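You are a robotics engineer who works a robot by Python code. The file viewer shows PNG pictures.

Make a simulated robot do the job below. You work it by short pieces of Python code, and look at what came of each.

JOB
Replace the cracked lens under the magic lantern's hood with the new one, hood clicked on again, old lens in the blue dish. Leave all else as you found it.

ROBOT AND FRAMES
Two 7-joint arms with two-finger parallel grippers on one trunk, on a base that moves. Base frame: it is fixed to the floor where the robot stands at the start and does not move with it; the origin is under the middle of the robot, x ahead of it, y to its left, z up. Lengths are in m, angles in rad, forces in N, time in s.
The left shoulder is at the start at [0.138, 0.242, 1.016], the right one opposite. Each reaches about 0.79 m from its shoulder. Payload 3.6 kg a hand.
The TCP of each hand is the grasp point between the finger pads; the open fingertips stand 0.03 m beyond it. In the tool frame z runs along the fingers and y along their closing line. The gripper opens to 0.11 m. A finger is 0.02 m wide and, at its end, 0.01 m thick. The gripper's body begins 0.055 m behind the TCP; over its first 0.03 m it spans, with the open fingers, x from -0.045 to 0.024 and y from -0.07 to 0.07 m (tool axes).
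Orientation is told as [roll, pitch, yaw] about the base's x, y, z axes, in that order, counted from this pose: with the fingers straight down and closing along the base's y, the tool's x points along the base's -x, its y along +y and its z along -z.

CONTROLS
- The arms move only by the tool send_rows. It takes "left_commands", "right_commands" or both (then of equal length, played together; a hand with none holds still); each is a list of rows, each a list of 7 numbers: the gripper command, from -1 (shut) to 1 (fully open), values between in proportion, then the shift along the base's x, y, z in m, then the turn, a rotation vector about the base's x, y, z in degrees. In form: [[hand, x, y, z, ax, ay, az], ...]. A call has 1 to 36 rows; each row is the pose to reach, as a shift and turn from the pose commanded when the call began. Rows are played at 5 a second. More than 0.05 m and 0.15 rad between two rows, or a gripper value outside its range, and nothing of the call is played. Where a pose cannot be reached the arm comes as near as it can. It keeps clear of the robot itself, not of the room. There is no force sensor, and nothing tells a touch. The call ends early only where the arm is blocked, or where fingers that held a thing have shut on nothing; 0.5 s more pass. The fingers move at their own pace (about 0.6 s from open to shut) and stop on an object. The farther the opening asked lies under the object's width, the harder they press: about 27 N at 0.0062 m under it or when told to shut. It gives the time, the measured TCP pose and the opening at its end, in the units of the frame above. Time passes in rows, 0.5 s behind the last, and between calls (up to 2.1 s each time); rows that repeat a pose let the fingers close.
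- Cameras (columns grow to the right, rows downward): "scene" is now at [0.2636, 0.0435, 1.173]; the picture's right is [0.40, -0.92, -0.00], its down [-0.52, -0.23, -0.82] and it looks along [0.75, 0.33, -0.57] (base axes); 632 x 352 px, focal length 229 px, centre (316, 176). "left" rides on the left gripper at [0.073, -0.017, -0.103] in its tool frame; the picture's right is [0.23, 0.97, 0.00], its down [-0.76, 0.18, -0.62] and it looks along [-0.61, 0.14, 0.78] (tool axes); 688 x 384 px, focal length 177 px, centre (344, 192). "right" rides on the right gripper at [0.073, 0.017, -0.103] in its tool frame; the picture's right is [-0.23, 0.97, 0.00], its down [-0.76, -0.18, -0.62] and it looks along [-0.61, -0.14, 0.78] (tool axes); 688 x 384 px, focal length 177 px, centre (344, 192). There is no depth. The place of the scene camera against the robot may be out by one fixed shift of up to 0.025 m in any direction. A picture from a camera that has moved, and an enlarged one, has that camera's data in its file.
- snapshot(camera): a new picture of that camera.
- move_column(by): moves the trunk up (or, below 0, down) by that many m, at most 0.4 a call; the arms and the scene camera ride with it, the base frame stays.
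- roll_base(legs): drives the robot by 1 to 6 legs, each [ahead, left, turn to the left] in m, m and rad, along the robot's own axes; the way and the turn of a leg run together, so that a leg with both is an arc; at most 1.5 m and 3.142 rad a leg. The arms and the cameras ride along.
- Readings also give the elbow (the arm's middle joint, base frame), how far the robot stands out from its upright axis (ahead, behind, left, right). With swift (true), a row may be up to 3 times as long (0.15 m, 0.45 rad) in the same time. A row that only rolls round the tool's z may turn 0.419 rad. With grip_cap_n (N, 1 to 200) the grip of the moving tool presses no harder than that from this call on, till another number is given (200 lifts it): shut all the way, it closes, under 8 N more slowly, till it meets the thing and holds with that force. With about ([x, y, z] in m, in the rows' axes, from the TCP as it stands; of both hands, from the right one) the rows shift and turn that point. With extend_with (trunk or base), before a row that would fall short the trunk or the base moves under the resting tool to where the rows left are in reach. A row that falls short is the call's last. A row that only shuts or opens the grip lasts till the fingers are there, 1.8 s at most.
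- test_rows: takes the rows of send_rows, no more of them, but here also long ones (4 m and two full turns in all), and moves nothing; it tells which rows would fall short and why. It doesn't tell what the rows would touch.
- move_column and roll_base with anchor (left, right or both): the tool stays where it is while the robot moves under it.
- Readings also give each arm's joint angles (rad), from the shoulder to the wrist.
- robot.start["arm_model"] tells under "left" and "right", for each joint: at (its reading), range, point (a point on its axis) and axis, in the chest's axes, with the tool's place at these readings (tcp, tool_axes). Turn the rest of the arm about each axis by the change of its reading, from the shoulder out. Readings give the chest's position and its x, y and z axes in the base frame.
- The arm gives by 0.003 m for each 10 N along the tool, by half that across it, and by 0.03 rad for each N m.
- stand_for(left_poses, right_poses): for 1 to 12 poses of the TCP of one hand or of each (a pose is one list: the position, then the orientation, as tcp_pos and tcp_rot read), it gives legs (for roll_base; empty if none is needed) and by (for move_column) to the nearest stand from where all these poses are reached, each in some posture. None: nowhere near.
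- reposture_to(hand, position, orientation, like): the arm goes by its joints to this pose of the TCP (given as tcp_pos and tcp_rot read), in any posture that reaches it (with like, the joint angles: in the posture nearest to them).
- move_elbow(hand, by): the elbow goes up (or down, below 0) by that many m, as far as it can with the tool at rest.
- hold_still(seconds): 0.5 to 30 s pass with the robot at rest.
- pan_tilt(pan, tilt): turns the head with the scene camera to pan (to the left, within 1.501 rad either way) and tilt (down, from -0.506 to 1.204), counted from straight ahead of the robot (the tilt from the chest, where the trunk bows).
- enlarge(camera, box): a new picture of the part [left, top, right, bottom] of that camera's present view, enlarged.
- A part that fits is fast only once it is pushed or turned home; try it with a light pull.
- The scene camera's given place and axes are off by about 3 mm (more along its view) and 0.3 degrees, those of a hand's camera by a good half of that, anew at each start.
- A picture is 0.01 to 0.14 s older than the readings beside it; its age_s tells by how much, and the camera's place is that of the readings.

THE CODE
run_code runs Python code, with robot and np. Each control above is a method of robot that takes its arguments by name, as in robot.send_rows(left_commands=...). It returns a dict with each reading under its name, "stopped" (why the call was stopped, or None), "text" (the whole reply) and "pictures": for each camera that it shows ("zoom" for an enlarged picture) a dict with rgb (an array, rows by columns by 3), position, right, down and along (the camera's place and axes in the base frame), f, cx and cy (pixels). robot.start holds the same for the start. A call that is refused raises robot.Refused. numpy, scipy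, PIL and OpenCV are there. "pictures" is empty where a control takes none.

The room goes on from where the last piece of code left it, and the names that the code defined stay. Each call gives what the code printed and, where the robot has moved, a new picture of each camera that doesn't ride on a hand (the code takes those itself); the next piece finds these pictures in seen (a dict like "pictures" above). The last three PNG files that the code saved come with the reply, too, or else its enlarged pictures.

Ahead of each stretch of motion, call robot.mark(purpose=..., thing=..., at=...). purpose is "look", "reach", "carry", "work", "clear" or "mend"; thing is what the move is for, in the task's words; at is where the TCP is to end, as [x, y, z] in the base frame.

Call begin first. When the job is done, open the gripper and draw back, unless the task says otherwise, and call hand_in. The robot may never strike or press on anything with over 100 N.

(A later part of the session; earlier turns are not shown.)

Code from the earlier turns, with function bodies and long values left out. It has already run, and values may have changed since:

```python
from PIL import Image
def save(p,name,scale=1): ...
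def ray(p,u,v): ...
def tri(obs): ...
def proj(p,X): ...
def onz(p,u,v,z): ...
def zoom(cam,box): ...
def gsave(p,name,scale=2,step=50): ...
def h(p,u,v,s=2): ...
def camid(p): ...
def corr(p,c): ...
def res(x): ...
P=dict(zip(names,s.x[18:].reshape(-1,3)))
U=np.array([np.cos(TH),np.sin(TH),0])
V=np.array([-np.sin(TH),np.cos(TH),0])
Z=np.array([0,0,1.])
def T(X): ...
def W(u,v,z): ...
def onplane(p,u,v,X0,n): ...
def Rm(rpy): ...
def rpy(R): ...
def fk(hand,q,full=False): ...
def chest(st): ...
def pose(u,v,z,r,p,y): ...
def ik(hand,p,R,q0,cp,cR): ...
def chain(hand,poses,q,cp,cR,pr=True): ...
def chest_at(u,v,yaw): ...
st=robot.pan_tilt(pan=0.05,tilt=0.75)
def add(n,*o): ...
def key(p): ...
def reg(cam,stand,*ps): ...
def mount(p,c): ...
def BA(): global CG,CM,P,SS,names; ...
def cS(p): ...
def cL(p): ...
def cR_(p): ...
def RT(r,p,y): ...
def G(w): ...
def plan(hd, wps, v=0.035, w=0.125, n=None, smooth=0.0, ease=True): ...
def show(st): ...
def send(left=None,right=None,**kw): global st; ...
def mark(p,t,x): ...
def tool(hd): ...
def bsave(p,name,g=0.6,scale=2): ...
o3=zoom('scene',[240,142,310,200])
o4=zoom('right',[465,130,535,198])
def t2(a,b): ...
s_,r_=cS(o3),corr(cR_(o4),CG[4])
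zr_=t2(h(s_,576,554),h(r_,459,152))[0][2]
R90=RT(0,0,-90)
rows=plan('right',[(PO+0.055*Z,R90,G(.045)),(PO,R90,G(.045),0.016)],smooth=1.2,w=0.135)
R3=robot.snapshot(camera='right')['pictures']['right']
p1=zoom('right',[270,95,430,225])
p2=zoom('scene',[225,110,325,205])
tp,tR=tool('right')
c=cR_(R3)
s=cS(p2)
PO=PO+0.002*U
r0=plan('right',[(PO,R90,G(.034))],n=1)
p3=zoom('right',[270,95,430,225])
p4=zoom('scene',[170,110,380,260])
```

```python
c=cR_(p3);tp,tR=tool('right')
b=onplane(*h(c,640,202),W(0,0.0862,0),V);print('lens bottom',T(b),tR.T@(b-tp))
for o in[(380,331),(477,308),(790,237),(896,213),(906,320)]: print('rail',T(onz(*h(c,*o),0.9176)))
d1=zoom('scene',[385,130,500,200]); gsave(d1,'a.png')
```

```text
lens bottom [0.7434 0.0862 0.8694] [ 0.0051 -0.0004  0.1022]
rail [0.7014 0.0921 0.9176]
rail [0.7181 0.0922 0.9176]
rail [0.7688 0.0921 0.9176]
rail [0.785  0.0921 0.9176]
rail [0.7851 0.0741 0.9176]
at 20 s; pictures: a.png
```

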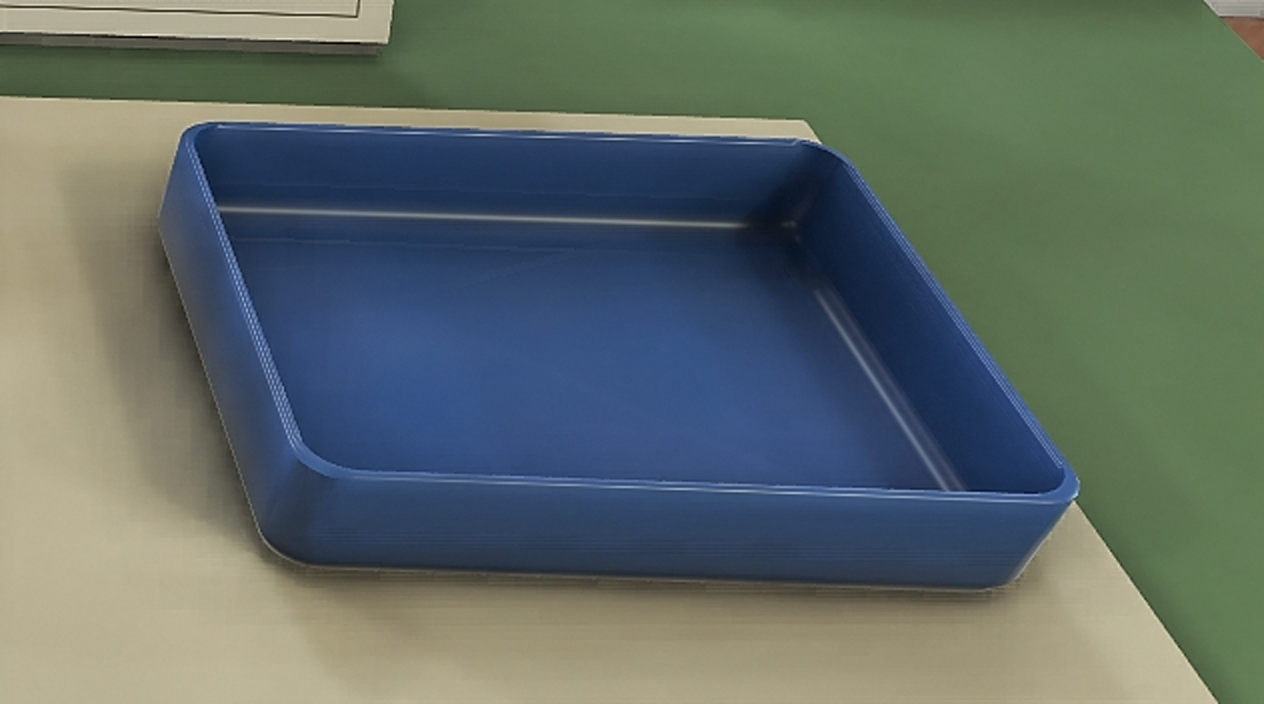

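```python
s=cS(d1);b0=onz(*h(s,640,578),0.812);t0=onplane(*h(s,700,489),b0,U);print(T(b0),T(t0))
for o in[(303,475),(181,120),(832,142),(1095,503)]: print(T(onz(*h(s,*o),t0[2])))
RD=RT(0,68,-100)
tipD=W(0.901,-0.180,0.8205)
PD=tipD-0.102*RD[:,2];print(T(PD))
for nm,x in dict(lens=[-.003,0,.102],box=[-.045,0,.055],body1=[-.024,.07,.055],body2=[-.024,-.07,.055]).items():
    x=np.array(x); 
    if nm!='lens': x[2]*=-1
    print(nm,T(PD+RD@x))
Ptop=PO+0.10*Z
rows=plan('right',[(Ptop,R90,-1,0.018),(PD+0.07*Z,RD,-1),(PD+0.012*Z,RD,-1,0.018)],smooth=0.9)
print(len(rows),robot.test_rows(right_commands=rows)['text'])
_=chain('right',[list(Ptop)+list(rpy(R90)),list(PD+.07*Z)+list(rpy(RD)),list(PD)+list(rpy(RD))],st['right_joint angles'],*chest(st))
```

```text
[ 0.8366 -0.2359  0.812 ] [ 0.8366 -0.238   0.8368]
[ 0.8367 -0.1625  0.8368]
[ 0.9572 -0.1641  0.8368]
[ 0.9557 -0.3115  0.8368]
[ 0.8364 -0.3122  0.8368]
[ 0.8846 -0.2731  0.8587]
lens [ 0.9008 -0.1811  0.8177]
box [ 0.8728 -0.34    0.8376]
body1 [ 0.9431 -0.3444  0.8571]
body2 [ 0.8052 -0.3201  0.8571]
21 every row is in reach
   [0.75 0.08 1.06] err 0.0000 [ 2.48 -0.15 -1.62  0.99 -1.8   2.2  -1.17] marg 0.25 elb [ 0.62 -0.17  1.18] wr [0.75 0.08 1.25]
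   [ 0.88 -0.27  0.93] err 0.0000 [ 1.55  0.88 -0.97  1.16 -1.26  1.58 -1.72] marg 1.12 elb [ 0.57 -0.47  0.95] wr [ 0.85 -0.45  1.  ]
   [ 0.88 -0.27  0.86] err 0.0000 [ 1.43  0.85 -0.98  1.11 -1.24  1.53 -1.85] marg 1.07 elb [ 0.56 -0.46  0.93] wr [ 0.85 -0.45  0.93]
at 20 s; pictures: scene
```

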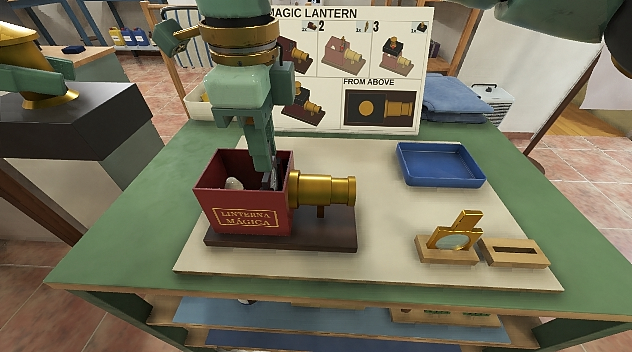

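```python
PD=W(0.901,-0.183,0.821)-0.102*RD[:,2]
rows=plan('right',[(Ptop,R90,-1,0.018),(PD+0.07*Z,RD,-1),(PD,RD,-1,0.018)],smooth=0.9)
mark('carry','old lens to the blue dish',PD)
send(right=rows)
d2=zoom('scene',[380,110,560,210]); gsave(d2,'a.png')
d3=zoom('right',[200,20,490,230]); gsave(d3,'b.png')
e1=zoom('scene',[240,142,310,200]); bsave(e1,'c.png')
```

```text
t 25.2 stopped None
left [0.7283 0.3031 1.0633] cmd [0.729  0.3046 1.063 ] rot [  0.46 -68.18 -60.34] w 0.0349 q [-0.04, 1.578, 0.777, 2.004, 2.728, -1.087, -0.4]
right [ 0.8845 -0.2765  0.8588] cmd [ 0.8846 -0.2761  0.8592] rot [  -0.17   67.78 -100.16] w 0.0235 q [1.473, 0.88, -1.072, 1.108, -1.162, 1.508, -1.866]
chest [0.3316, 0.0795, 1.0224]
at 25 s; pictures: scene, a.png, b.png, c.png
```

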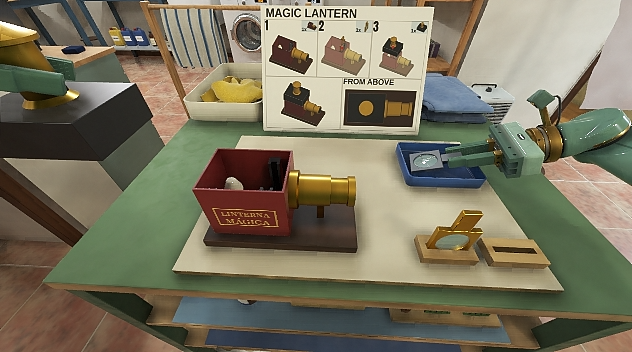

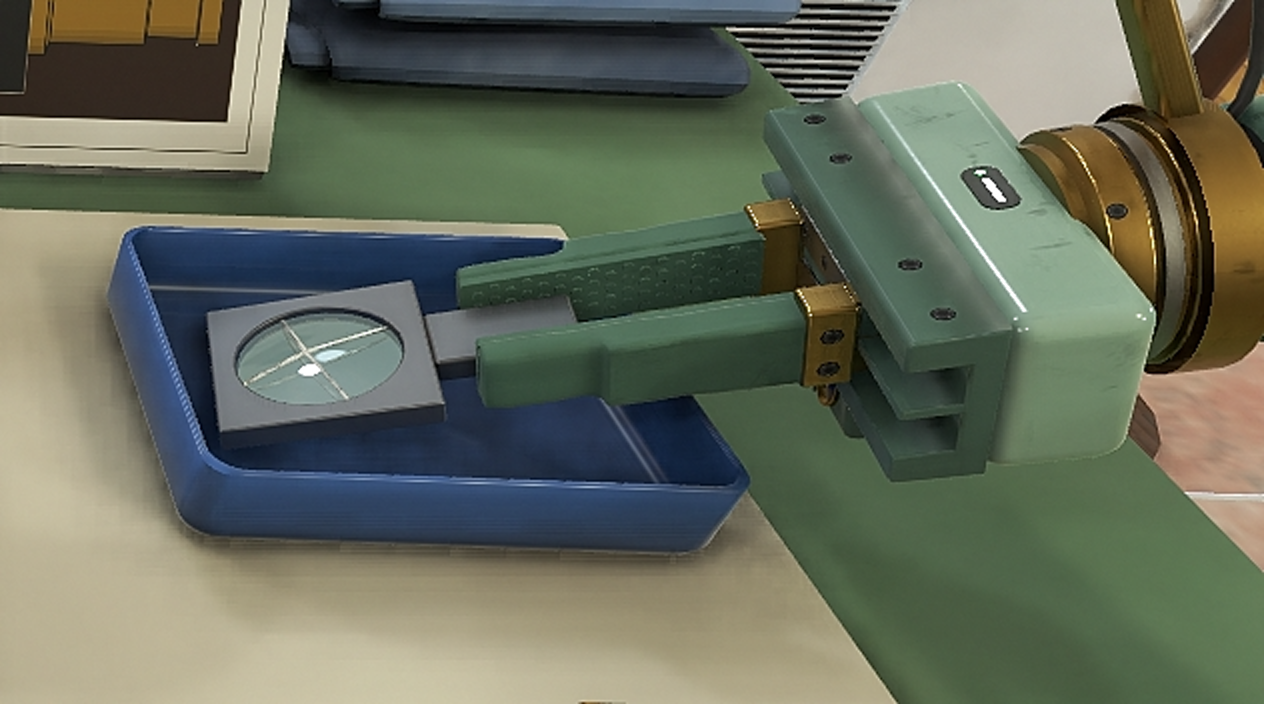

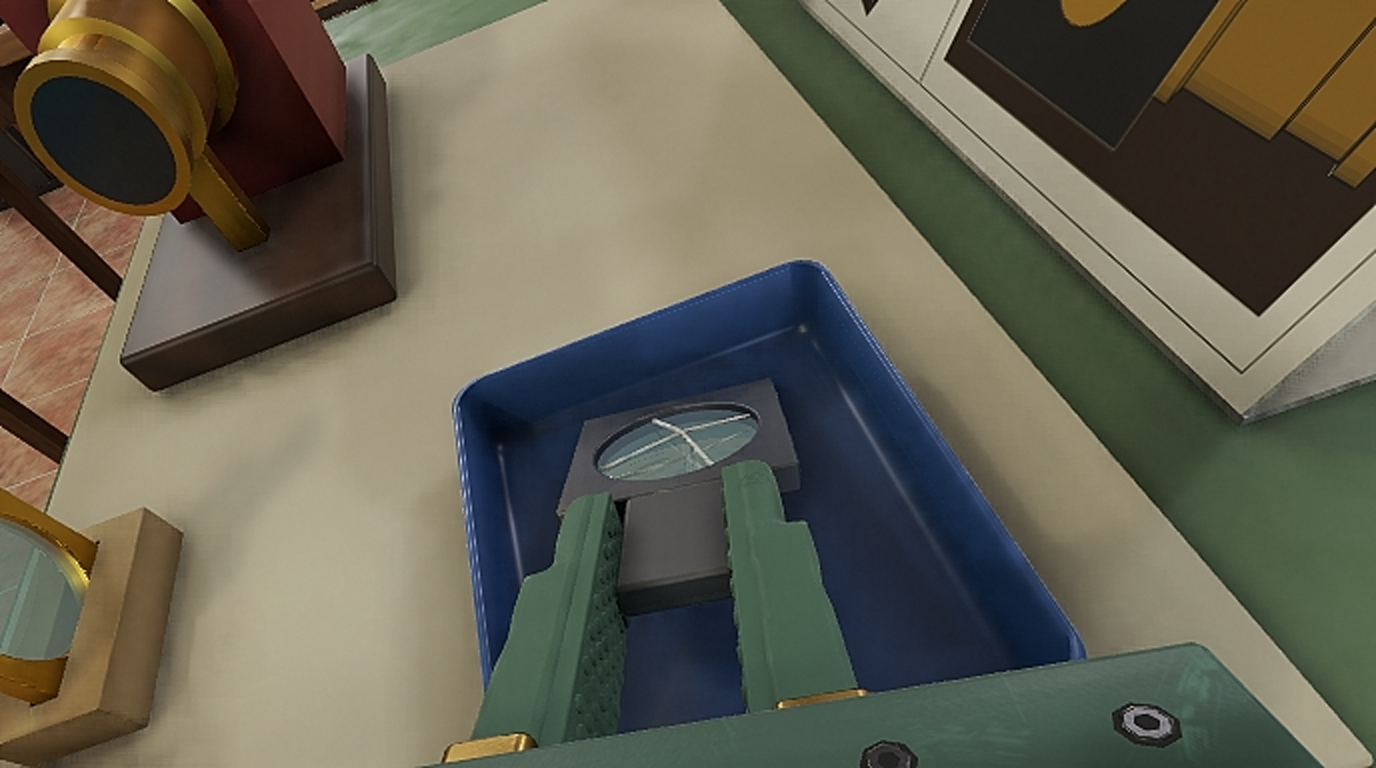

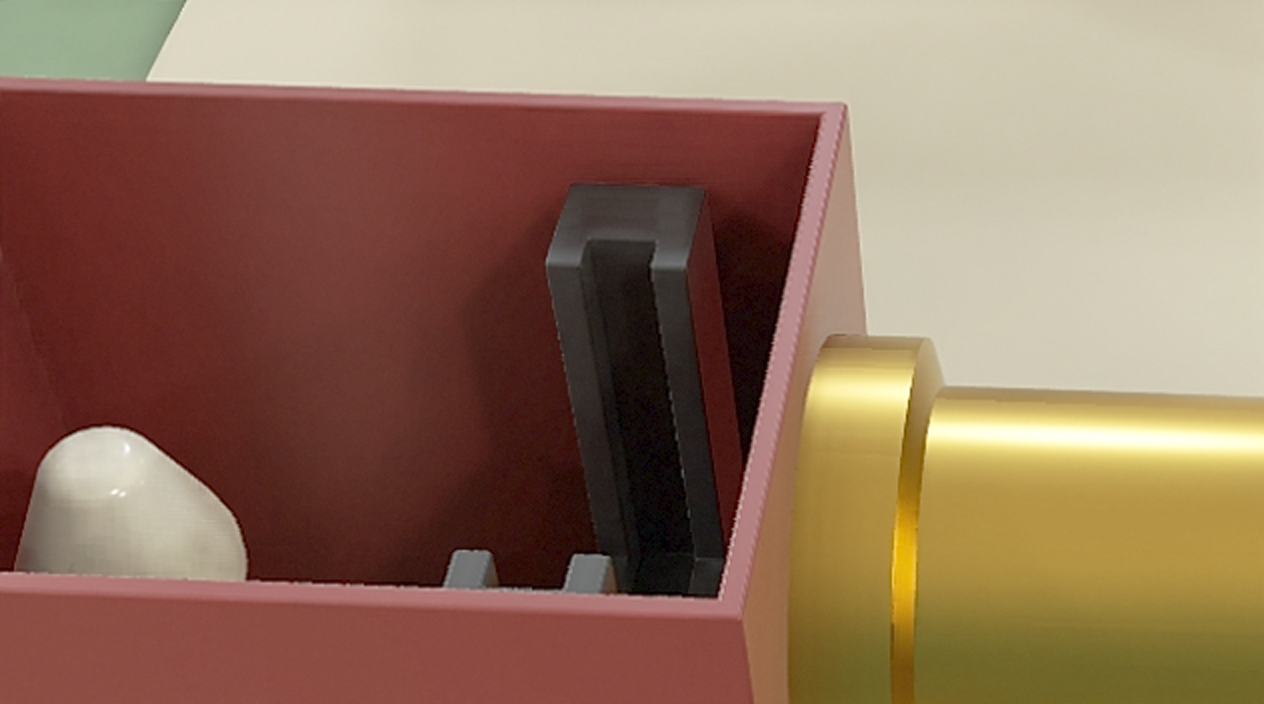

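```python
nb=zoom('right',[60,130,230,260]); gsave(nb,'c.png')
mark('carry','old lens to the blue dish',PD-0.002*Z)
r0=plan('right',[(PD-0.002*Z,RD,-1)],n=1); r0.append([G(.04)]+r0[0][1:])
send(right=r0)
PN=W(.6928,-.1865,.9135)
rows=plan('right',[(PD+0.05*Z,RD,G(.04),0.025),(PN+0.07*Z,R90,G(.035)),(PN,R90,G(.035),0.018)],smooth=1.0)
t=robot.test_rows(right_commands=rows)['text'];print(len(rows),t)
if t.startswith('every'):
    mark('reach','new lens',PN)
    send(right=rows)
n1=zoom('right',[270,95,430,225]); gsave(n1,'a.png')
n2=zoom('scene',[380,120,580,280]); gsave(n2,'b.png')
```

```text
t 25.8 stopped None
left [0.7283 0.3031 1.0632] cmd [0.729  0.3046 1.063 ] rot [  0.46 -68.18 -60.34] w 0.0349 q [-0.04, 1.576, 0.777, 2.004, 2.728, -1.087, -0.4]
right [ 0.8831 -0.2752  0.8571] cmd [ 0.8846 -0.2761  0.8572] rot [  -0.29   67.67 -100.27] w 0.0405 q [1.47, 0.88, -1.072, 1.114, -1.162, 1.503, -1.864]
chest [0.3317, 0.0795, 1.0224]
17 every row is in reach
t 29.7 stopped None
left [0.7283 0.3032 1.0633] cmd [0.729  0.3046 1.063 ] rot [  0.46 -68.18 -60.34] w 0.0349 q [-0.04, 1.576, 0.777, 2.004, 2.728, -1.086, -0.401]
right [ 0.6909 -0.1863  0.9146] cmd [ 0.6928 -0.1865  0.9135] rot [ -0.06  -0.34 -89.9 ] w 0.0342 q [2.138, 0.826, -1.534, 2.108, -2.023, 2.058, -0.969]
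chest [0.3316, 0.0796, 1.0226]
at 30 s; pictures: scene, c.png, a.png, b.png
```

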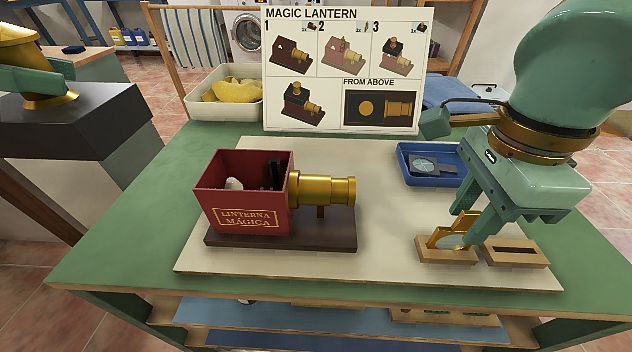

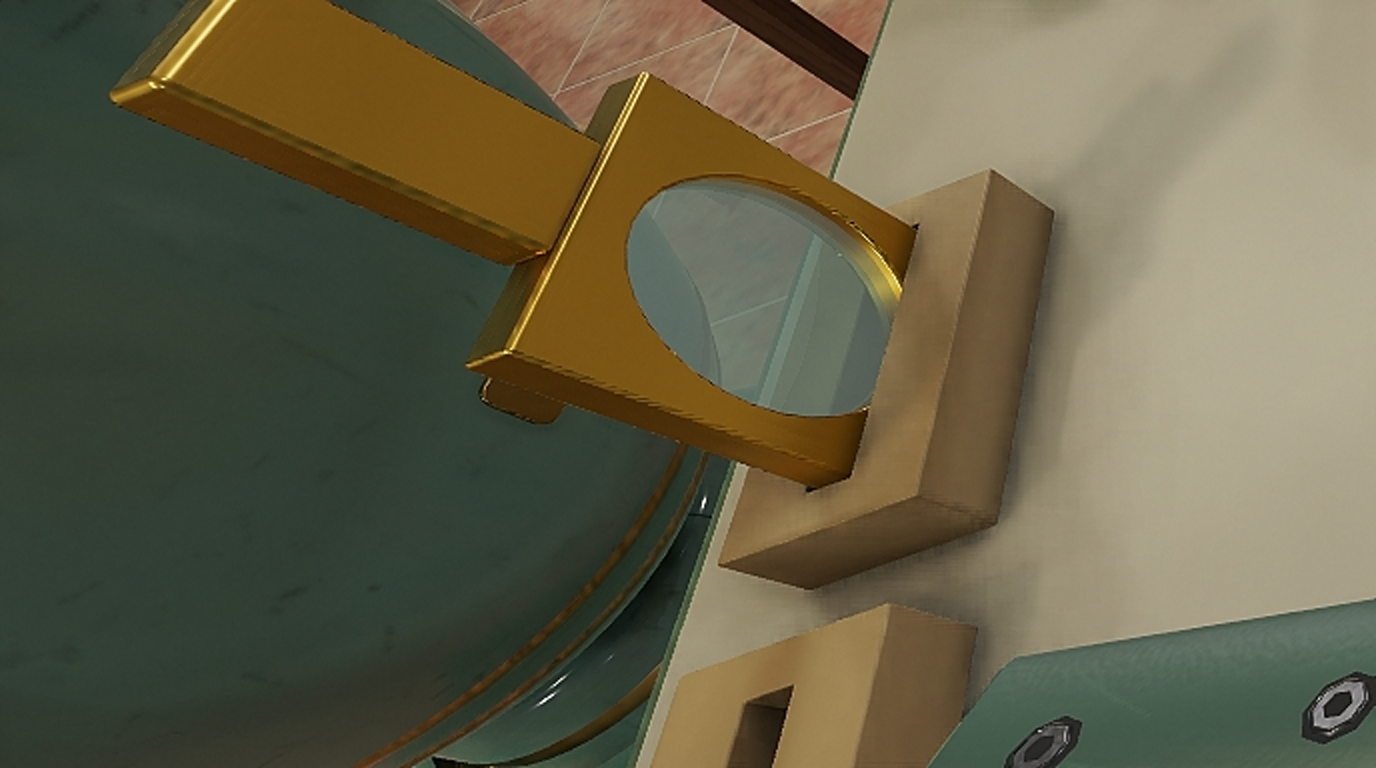

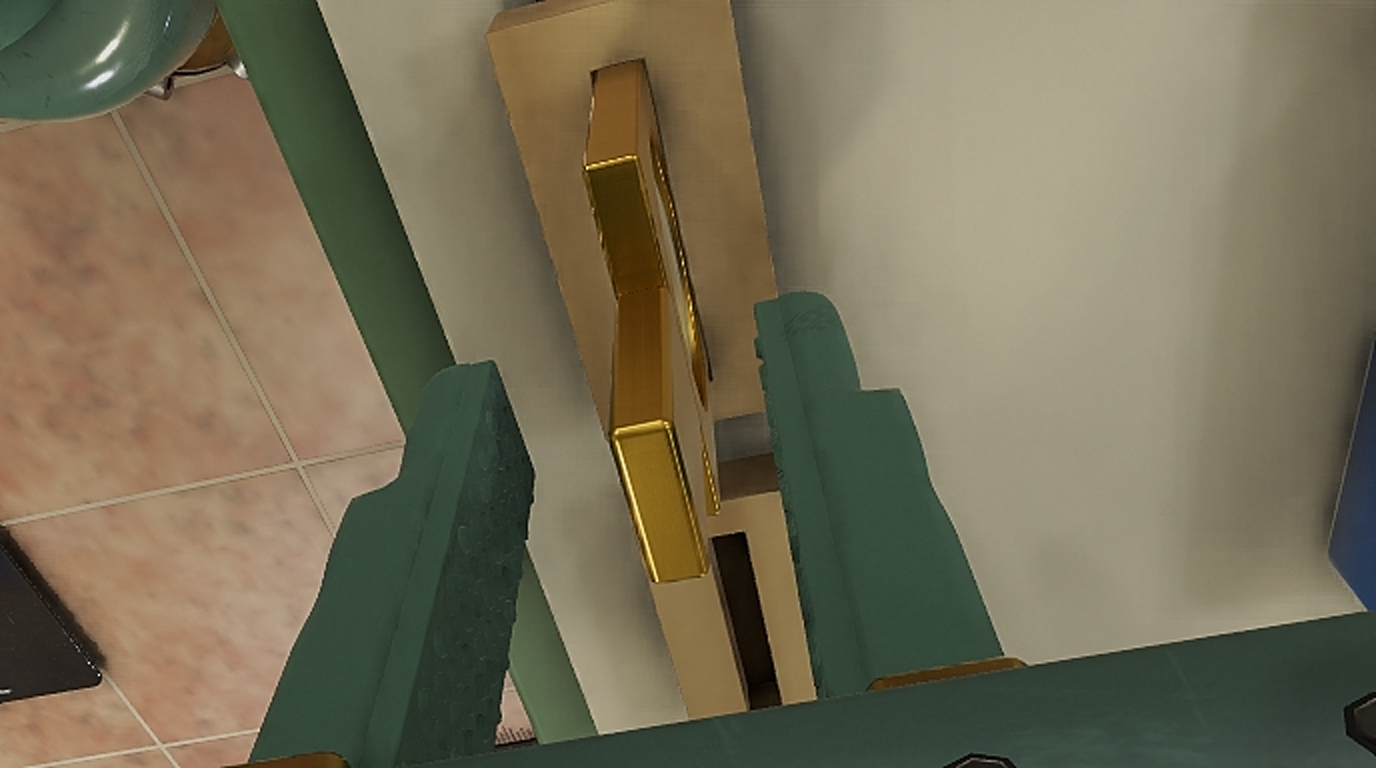

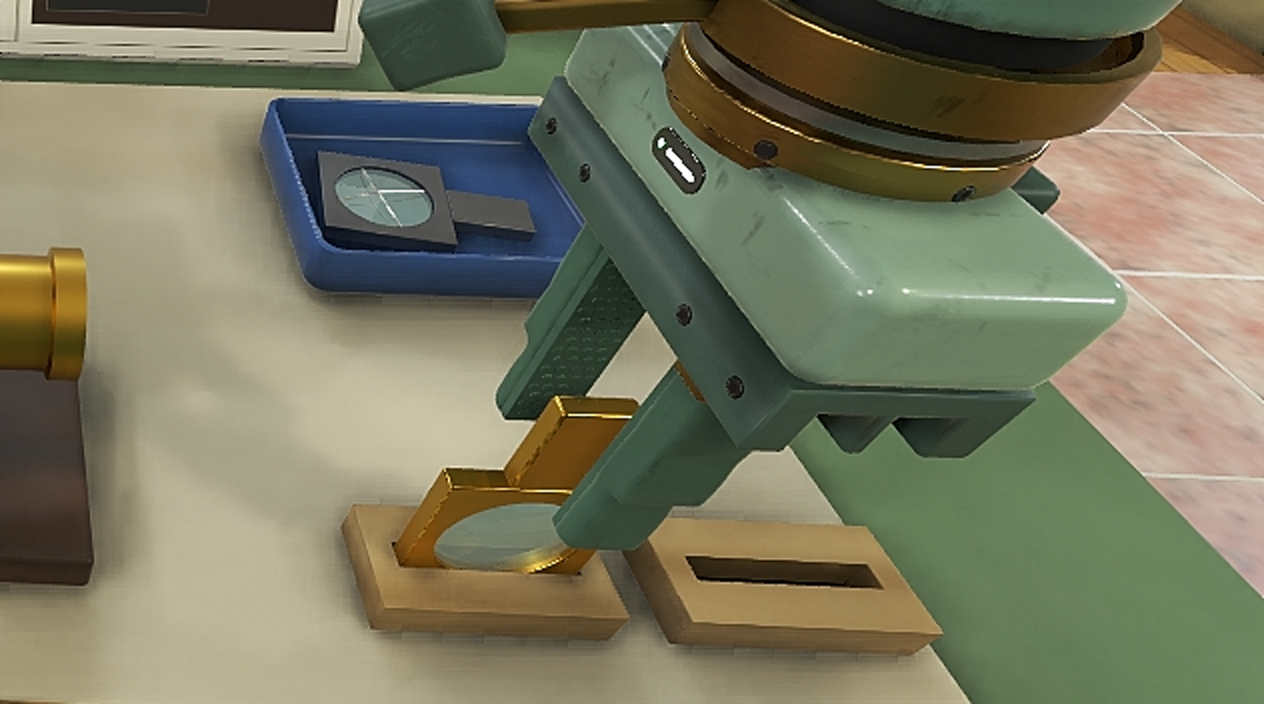

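```python
c=cR_(n1);tp,tR=tool('right')
for o in[(610,430),(671,419),(709,575),(652,585)]: X=onz(*h(c,*o),0.9125);print('tab',T(X),tR.T@(X-tp))
for o in[(583,166),(638,155),(720,513)]: X=onz(*h(c,*o),0.8746);print('frame',T(X),tR.T@(X-tp))
print('blk',T(onz(*h(c,486,34),0.828)),T(P['blk1FLtop']))
print(T(tR[:,0]),T(tR[:,1]),T(tR[:,2]))
```

```text
tab [ 0.6902 -0.1719  0.9125] [ 0.0145 -0.0007  0.002 ]
tab [ 0.6972 -0.172   0.9125] [0.0143 0.0063 0.002 ]
tab [ 0.697  -0.1953  0.9125] [-0.0089  0.0061  0.0021]
tab [ 0.6896 -0.1952  0.9125] [-0.0089 -0.0013  0.0022]
frame [ 0.6899 -0.154   0.8746] [ 0.0326 -0.0009  0.0398]
frame [ 0.6973 -0.1543  0.8746] [0.0323 0.0065 0.0398]
frame [ 0.697  -0.2133  0.8746] [-0.0267  0.0061  0.0402]
blk [ 0.6739 -0.144   0.828 ] [ 0.6729 -0.1454  0.8278]
[-0.0017  1.     -0.006 ] [ 1.      0.0017 -0.001 ] [-0.001 -0.006 -1.   ]
at 30 s; pictures: none, as the robot has not moved
```

```python
PN=PN+W(.002,.0015,-.0005)
mark('reach','new lens',PN)
r0=plan('right',[(PN,R90,G(.02))],n=1); r0.append([-1.0]+r0[0][1:])
send(right=r0)
new_home=tool('right')
n3=zoom('right',[270,95,430,225]); gsave(n3,'a.png')
```

```text
t 30.3 stopped None
left [0.7283 0.3031 1.0632] cmd [0.729  0.3046 1.063 ] rot [  0.46 -68.18 -60.34] w 0.0349 q [-0.04, 1.576, 0.777, 2.004, 2.728, -1.086, -0.401]
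right [ 0.6936 -0.1848  0.914 ] cmd [ 0.6948 -0.185   0.913 ] rot [ -0.06  -0.23 -89.9 ] w 0.0074 q [2.138, 0.819, -1.536, 2.096, -2.025, 2.056, -0.972]
chest [0.3315, 0.0795, 1.0226]
at 30 s; pictures: scene, a.png
```

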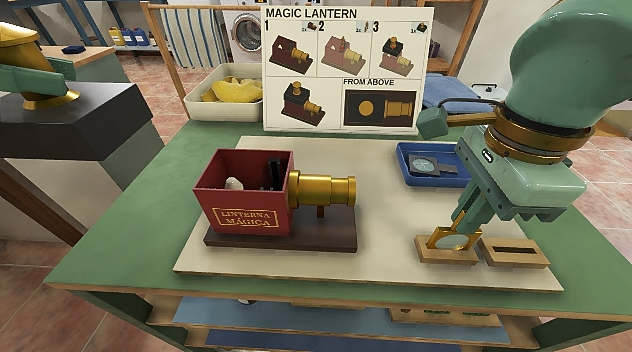

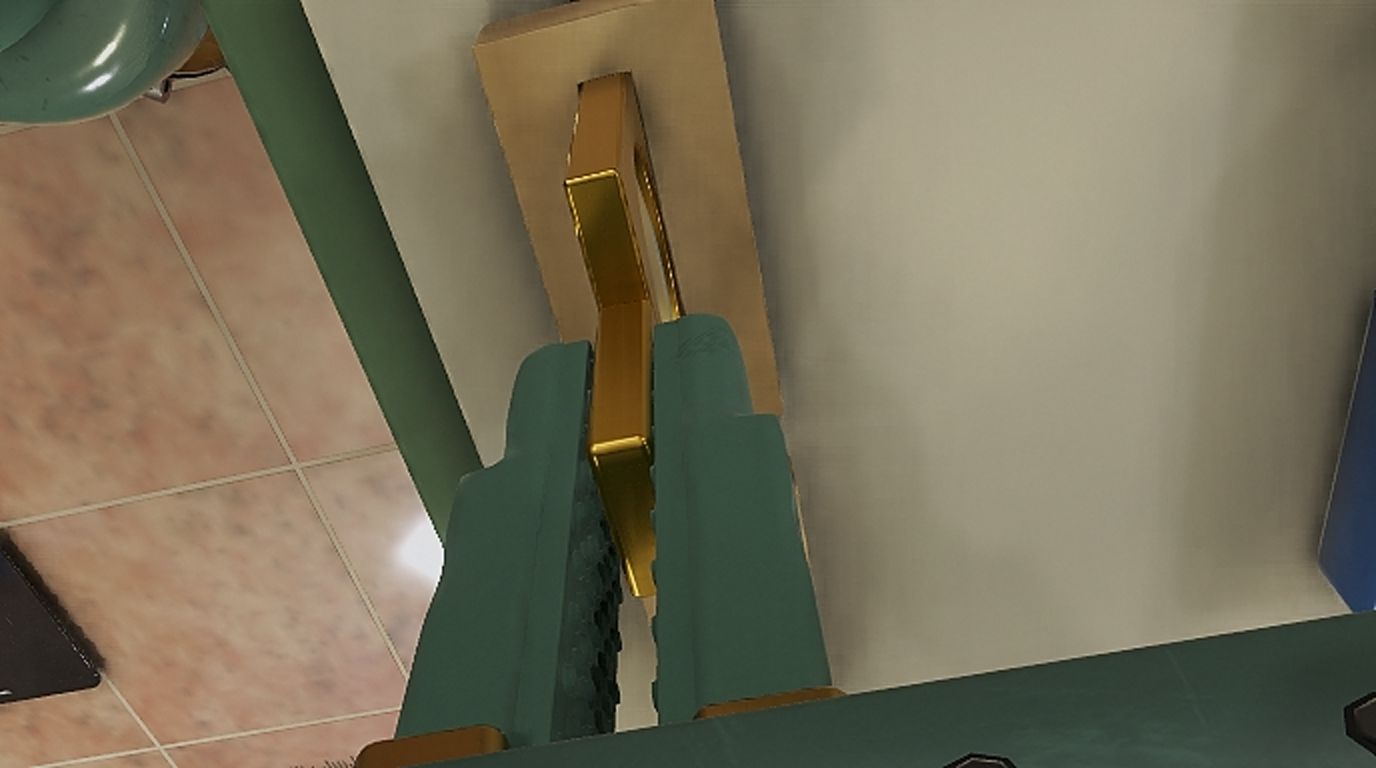

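```python
R00=RT(0,0,0);PI=W(.7452,.0822,1.0245)
Pmid=PN+W(0.01,0.05,0.13)
rows=plan('right',[(PN+0.04*Z,R90,-1,0.016),(Pmid,RT(0,0,-62),-1),(PI+0.04*Z,R00,-1),(PI,R00,-1,0.012)],smooth=1.0,w=0.135)
t=robot.test_rows(right_commands=rows)['text'];print(len(rows),t)
if t.startswith('every'):
    mark('carry','new lens',PI)
    send(right=rows)
i1=zoom('right',[275,85,405,195]); bsave(i1,'a.png')
i2=zoom('scene',[235,135,315,200]); bsave(i2,'b.png')
i3=zoom('left',[225,0,335,70]); bsave(i3,'c.png')
```

```text
19 every row is in reach
t 34.5 stopped None
left [0.727  0.3041 1.0646] cmd [0.729  0.3046 1.063 ] rot [  0.52 -68.18 -60.4 ] w 0.0349 q [-0.042, 1.576, 0.775, 2.004, 2.728, -1.084, -0.403]
right [0.7405 0.0837 1.0329] cmd [0.7452 0.0822 1.0245] rot [ 0.06  0.11 -0.06] w 0.0071 q [2.44, -0.124, -1.628, 1.089, -1.765, 2.108, -2.628]
chest [0.3303, 0.0777, 1.022]
at 34 s; pictures: scene, a.png, b.png, c.png
```

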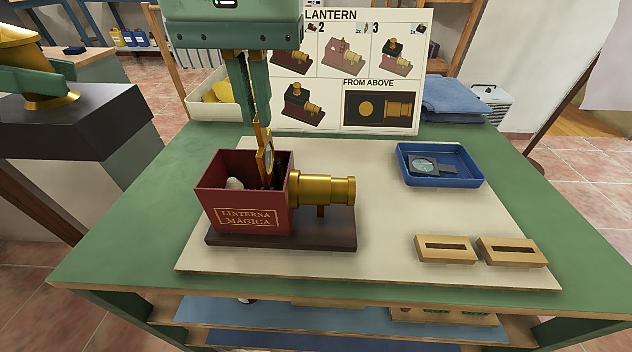

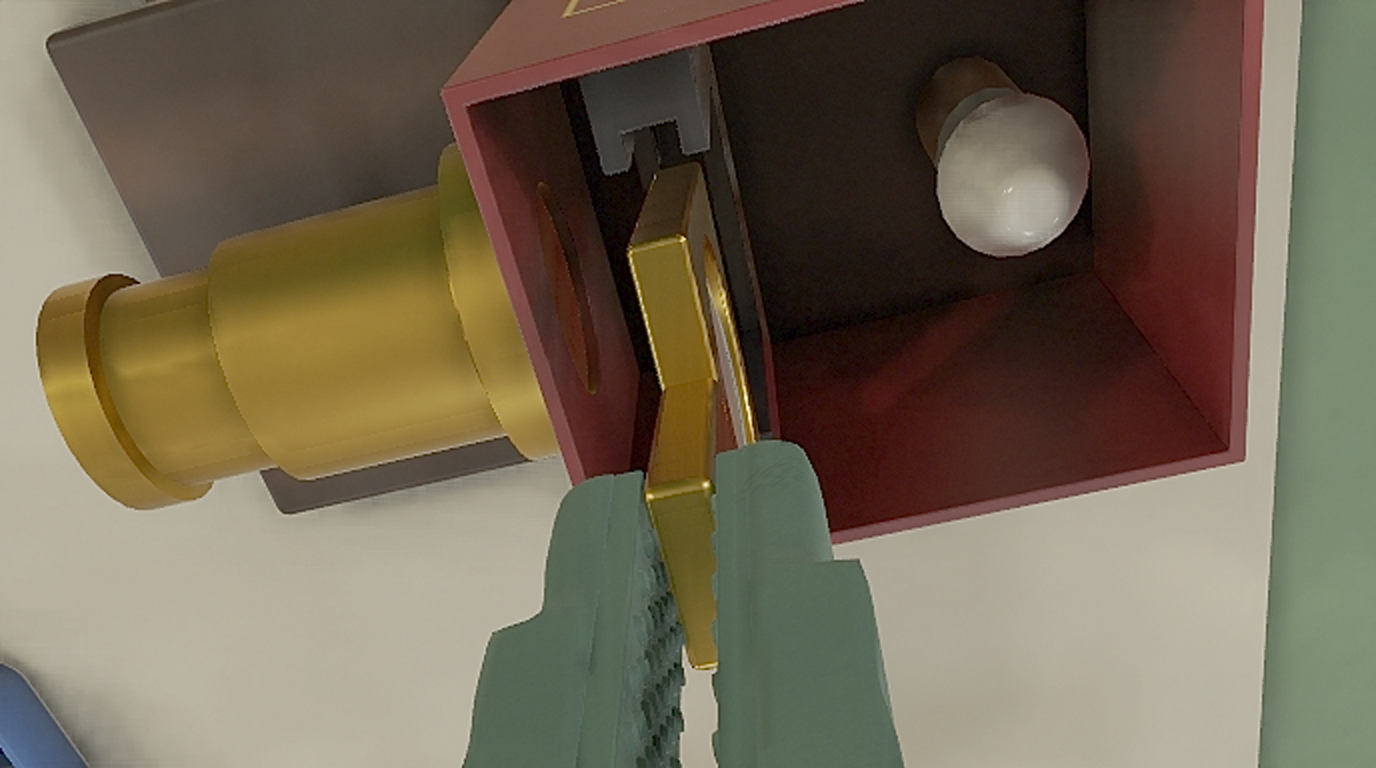

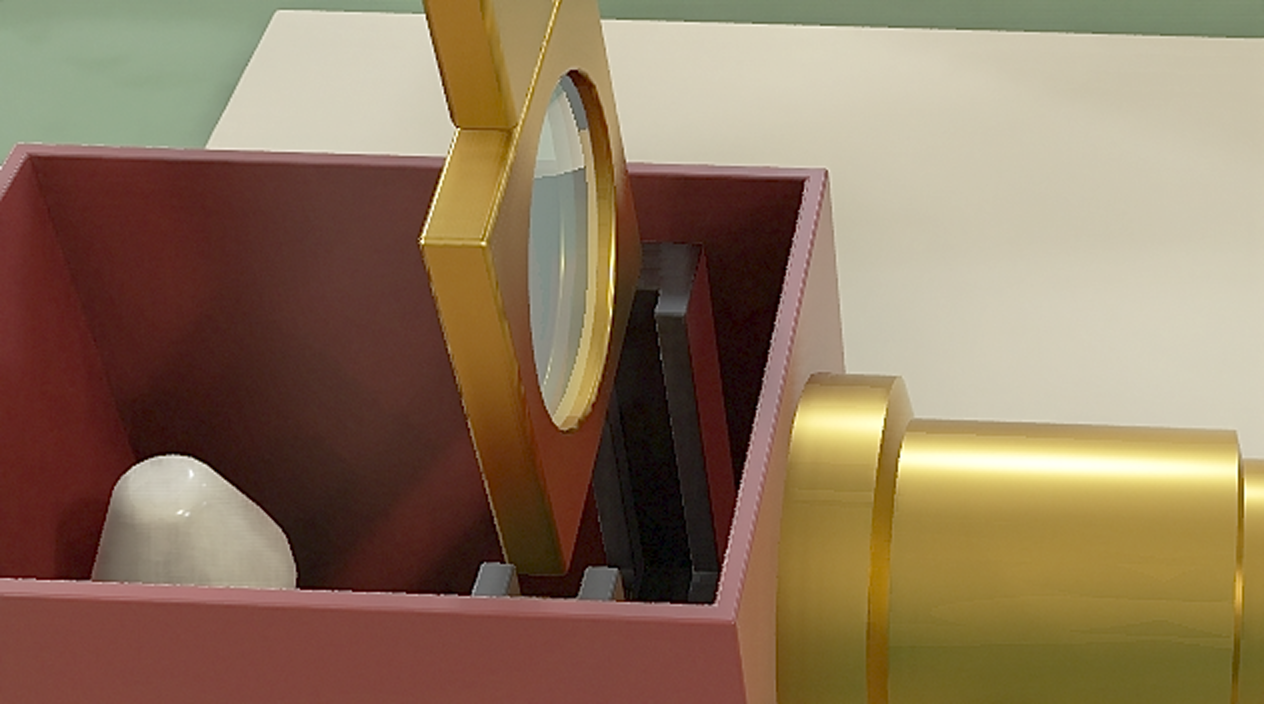

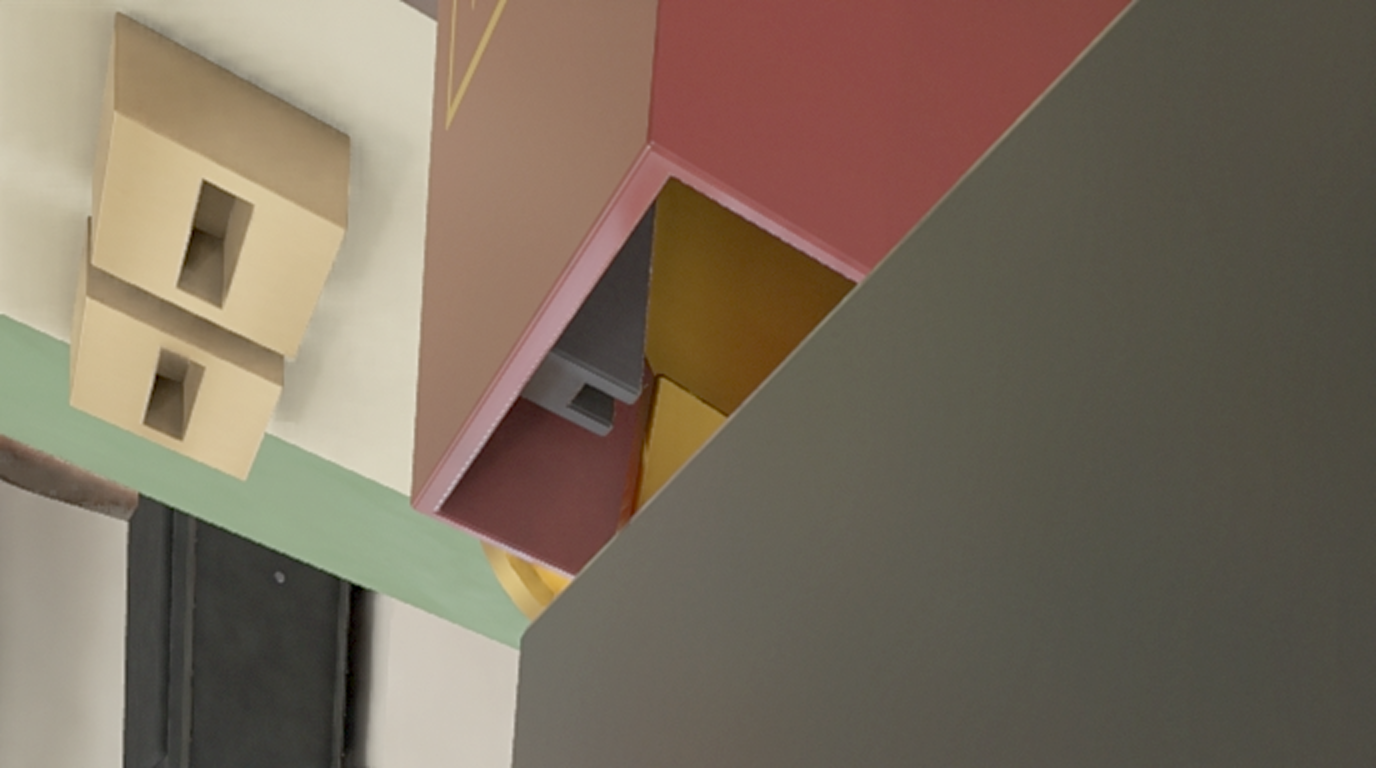

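```python
print(st['text'])
s,c,l=cS(i2),cR_(i1),cL(i3);tp,tR=tool('right')
def t3(*o):
    X,e=tri(list(o));return T(X),e,tR.T@(X-tp)
print('frame top near L',t3(h(s,419,241),h(c,686,234)))
print('frame top near R',t3(h(s,487,243),h(c,628,248)))
print('bottom near R',t3(h(s,567,575),h(c,657,170)))
print('bottom near L',t3(h(s,508,574),h(c,699,160),h(l,656,375)))
print('rimFR',t3(h(s,736,623),h(c,442,92),h(l,412,503)))
print('rail nR outer',t3(h(s,620,567),h(c,604,176),h(l,609,436)))
n4=zoom('right',[270,95,430,225])
Image.fromarray(np.vstack([n3['rgb'],n4['rgb']])).save('a.png')
q=zoom('scene',[190,40,340,200]); bsave(q,'b.png')
```

```text
clock: 34.5
left_tcp_pos: [0.6343, 0.4676, 1.0646]
left_tcp_rot: [0.009, -1.19, -0.815]
left_gripper_width: 0.0349
left_joint angles: [-0.042, 1.576, 0.775, 2.004, 2.728, -1.084, -0.403]
left_elbow: [0.2451, 0.6279, 1.0281]
right_tcp_pos: [0.6996, 0.2567, 1.0329]
right_tcp_rot: [0.001, 0.002, 0.238]
right_gripper_width: 0.0071
right_joint angles: [2.44, -0.124, -1.628, 1.089, -1.765, 2.108, -2.628]
right_elbow: [0.6466, -0.0245, 1.1707]
right joints allow a turn about the tool's z of: [5.934, -0.349]
trunk travel left (down, up): [-0.136, 0.627]
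robot x, y, heading: [0.2159, 0.05, 0.236]
stands out: [0.574, 0.307, 0.616, 0.301]
chest position: [0.3303, 0.0777, 1.022]
chest axes: [[0.9175, 0.2234, -0.3292], [-0.2366, 0.9716, 0.0], [0.3199, 0.0779, 0.9443]]
head pan, tilt: [0.051, 0.752]
frame top near L (array([0.7151, 0.0882, 0.9727]), [0.0003, 0.0003], array([0.0252, 0.0044, 0.0603]))
frame top near R (array([0.7151, 0.0806, 0.9727]), [0.0002, 0.0002], array([ 0.0252, -0.0032,  0.0602]))
bottom near R (array([0.7204, 0.0811, 0.9137]), [0.0001, 0.0001], array([ 0.0198, -0.0028,  0.1192]))
bottom near L (array([0.7208, 0.0886, 0.914 ]), [0.0007, 0.0004, 0.001], array([0.0195, 0.0048, 0.1189]))
rimFR (array([0.6992, 0.054 , 0.9293]), [0.0005, 0.0005, 0.0007], array([ 0.0411, -0.0298,  0.1037]))
rail nR outer (array([0.7191, 0.0731, 0.9176]), [0.0006, 0.0007, 0.001], array([ 0.0212, -0.0108,  0.1153]))
at 34 s; pictures: a.png, b.png
```

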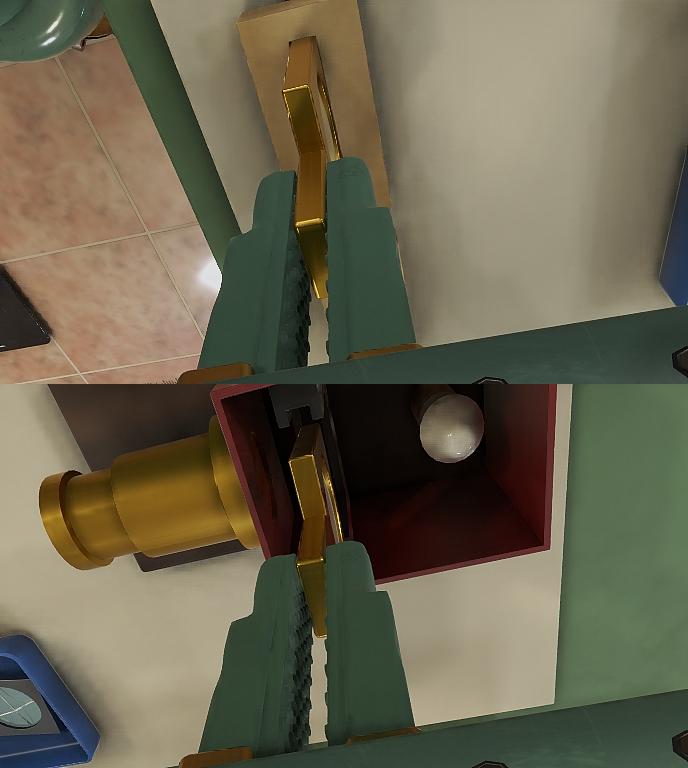

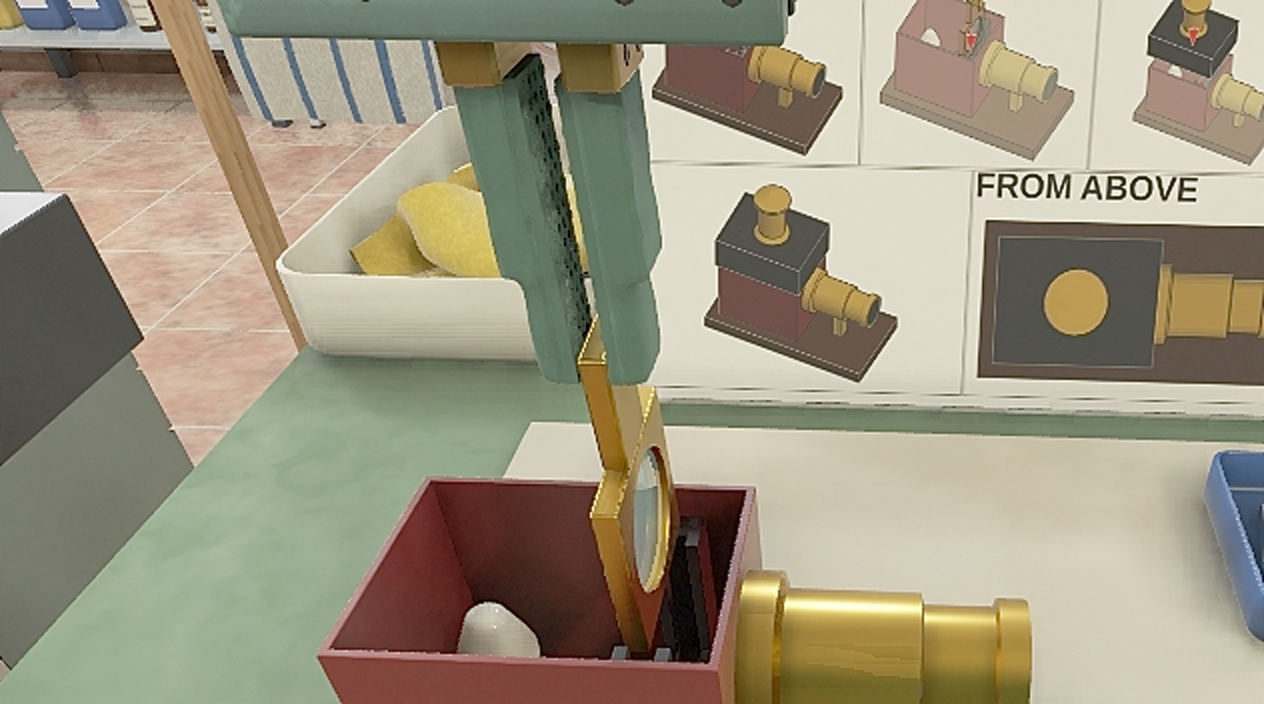

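```python
Bt=np.array([-0.0102,0.001,0.118])
R5=RT(0,5.0,0)
P5=W(.7446,.0826,0.9245)-R5@Bt;print(T(P5))
rows=plan('right',[(W(.7435,.0825,1.038),R00,-1,0.008),(P5,R5,-1)],w=0.04)
t=robot.test_rows(right_commands=rows)['text'];print(len(rows),t)
mark('mend','new lens',P5)
send(right=rows)
i1=zoom('right',[275,85,405,195]); bsave(i1,'a.png')
i2=zoom('scene',[225,112,325,200]); bsave(i2,'b.png')
i3=zoom('left',[225,0,335,70]); bsave(i3,'c.png')
```

```text
[0.7447 0.0816 1.0429]
5 every row is in reach
t 35.8 stopped None
left [0.7287 0.3054 1.0639] cmd [0.729  0.3046 1.063 ] rot [  0.34 -68.24 -60.34] w 0.0349 q [-0.04, 1.578, 0.777, 2.004, 2.728, -1.087, -0.401]
right [0.7429 0.0831 1.044 ] cmd [0.7447 0.0816 1.0429] rot [-0.29  4.98 -0.01] w 0.0071 q [2.459, -0.169, -1.669, 0.955, -1.723, 2.213, -2.772]
chest [0.3325, 0.0793, 1.0222]
at 36 s; pictures: scene, a.png, b.png, c.png
```

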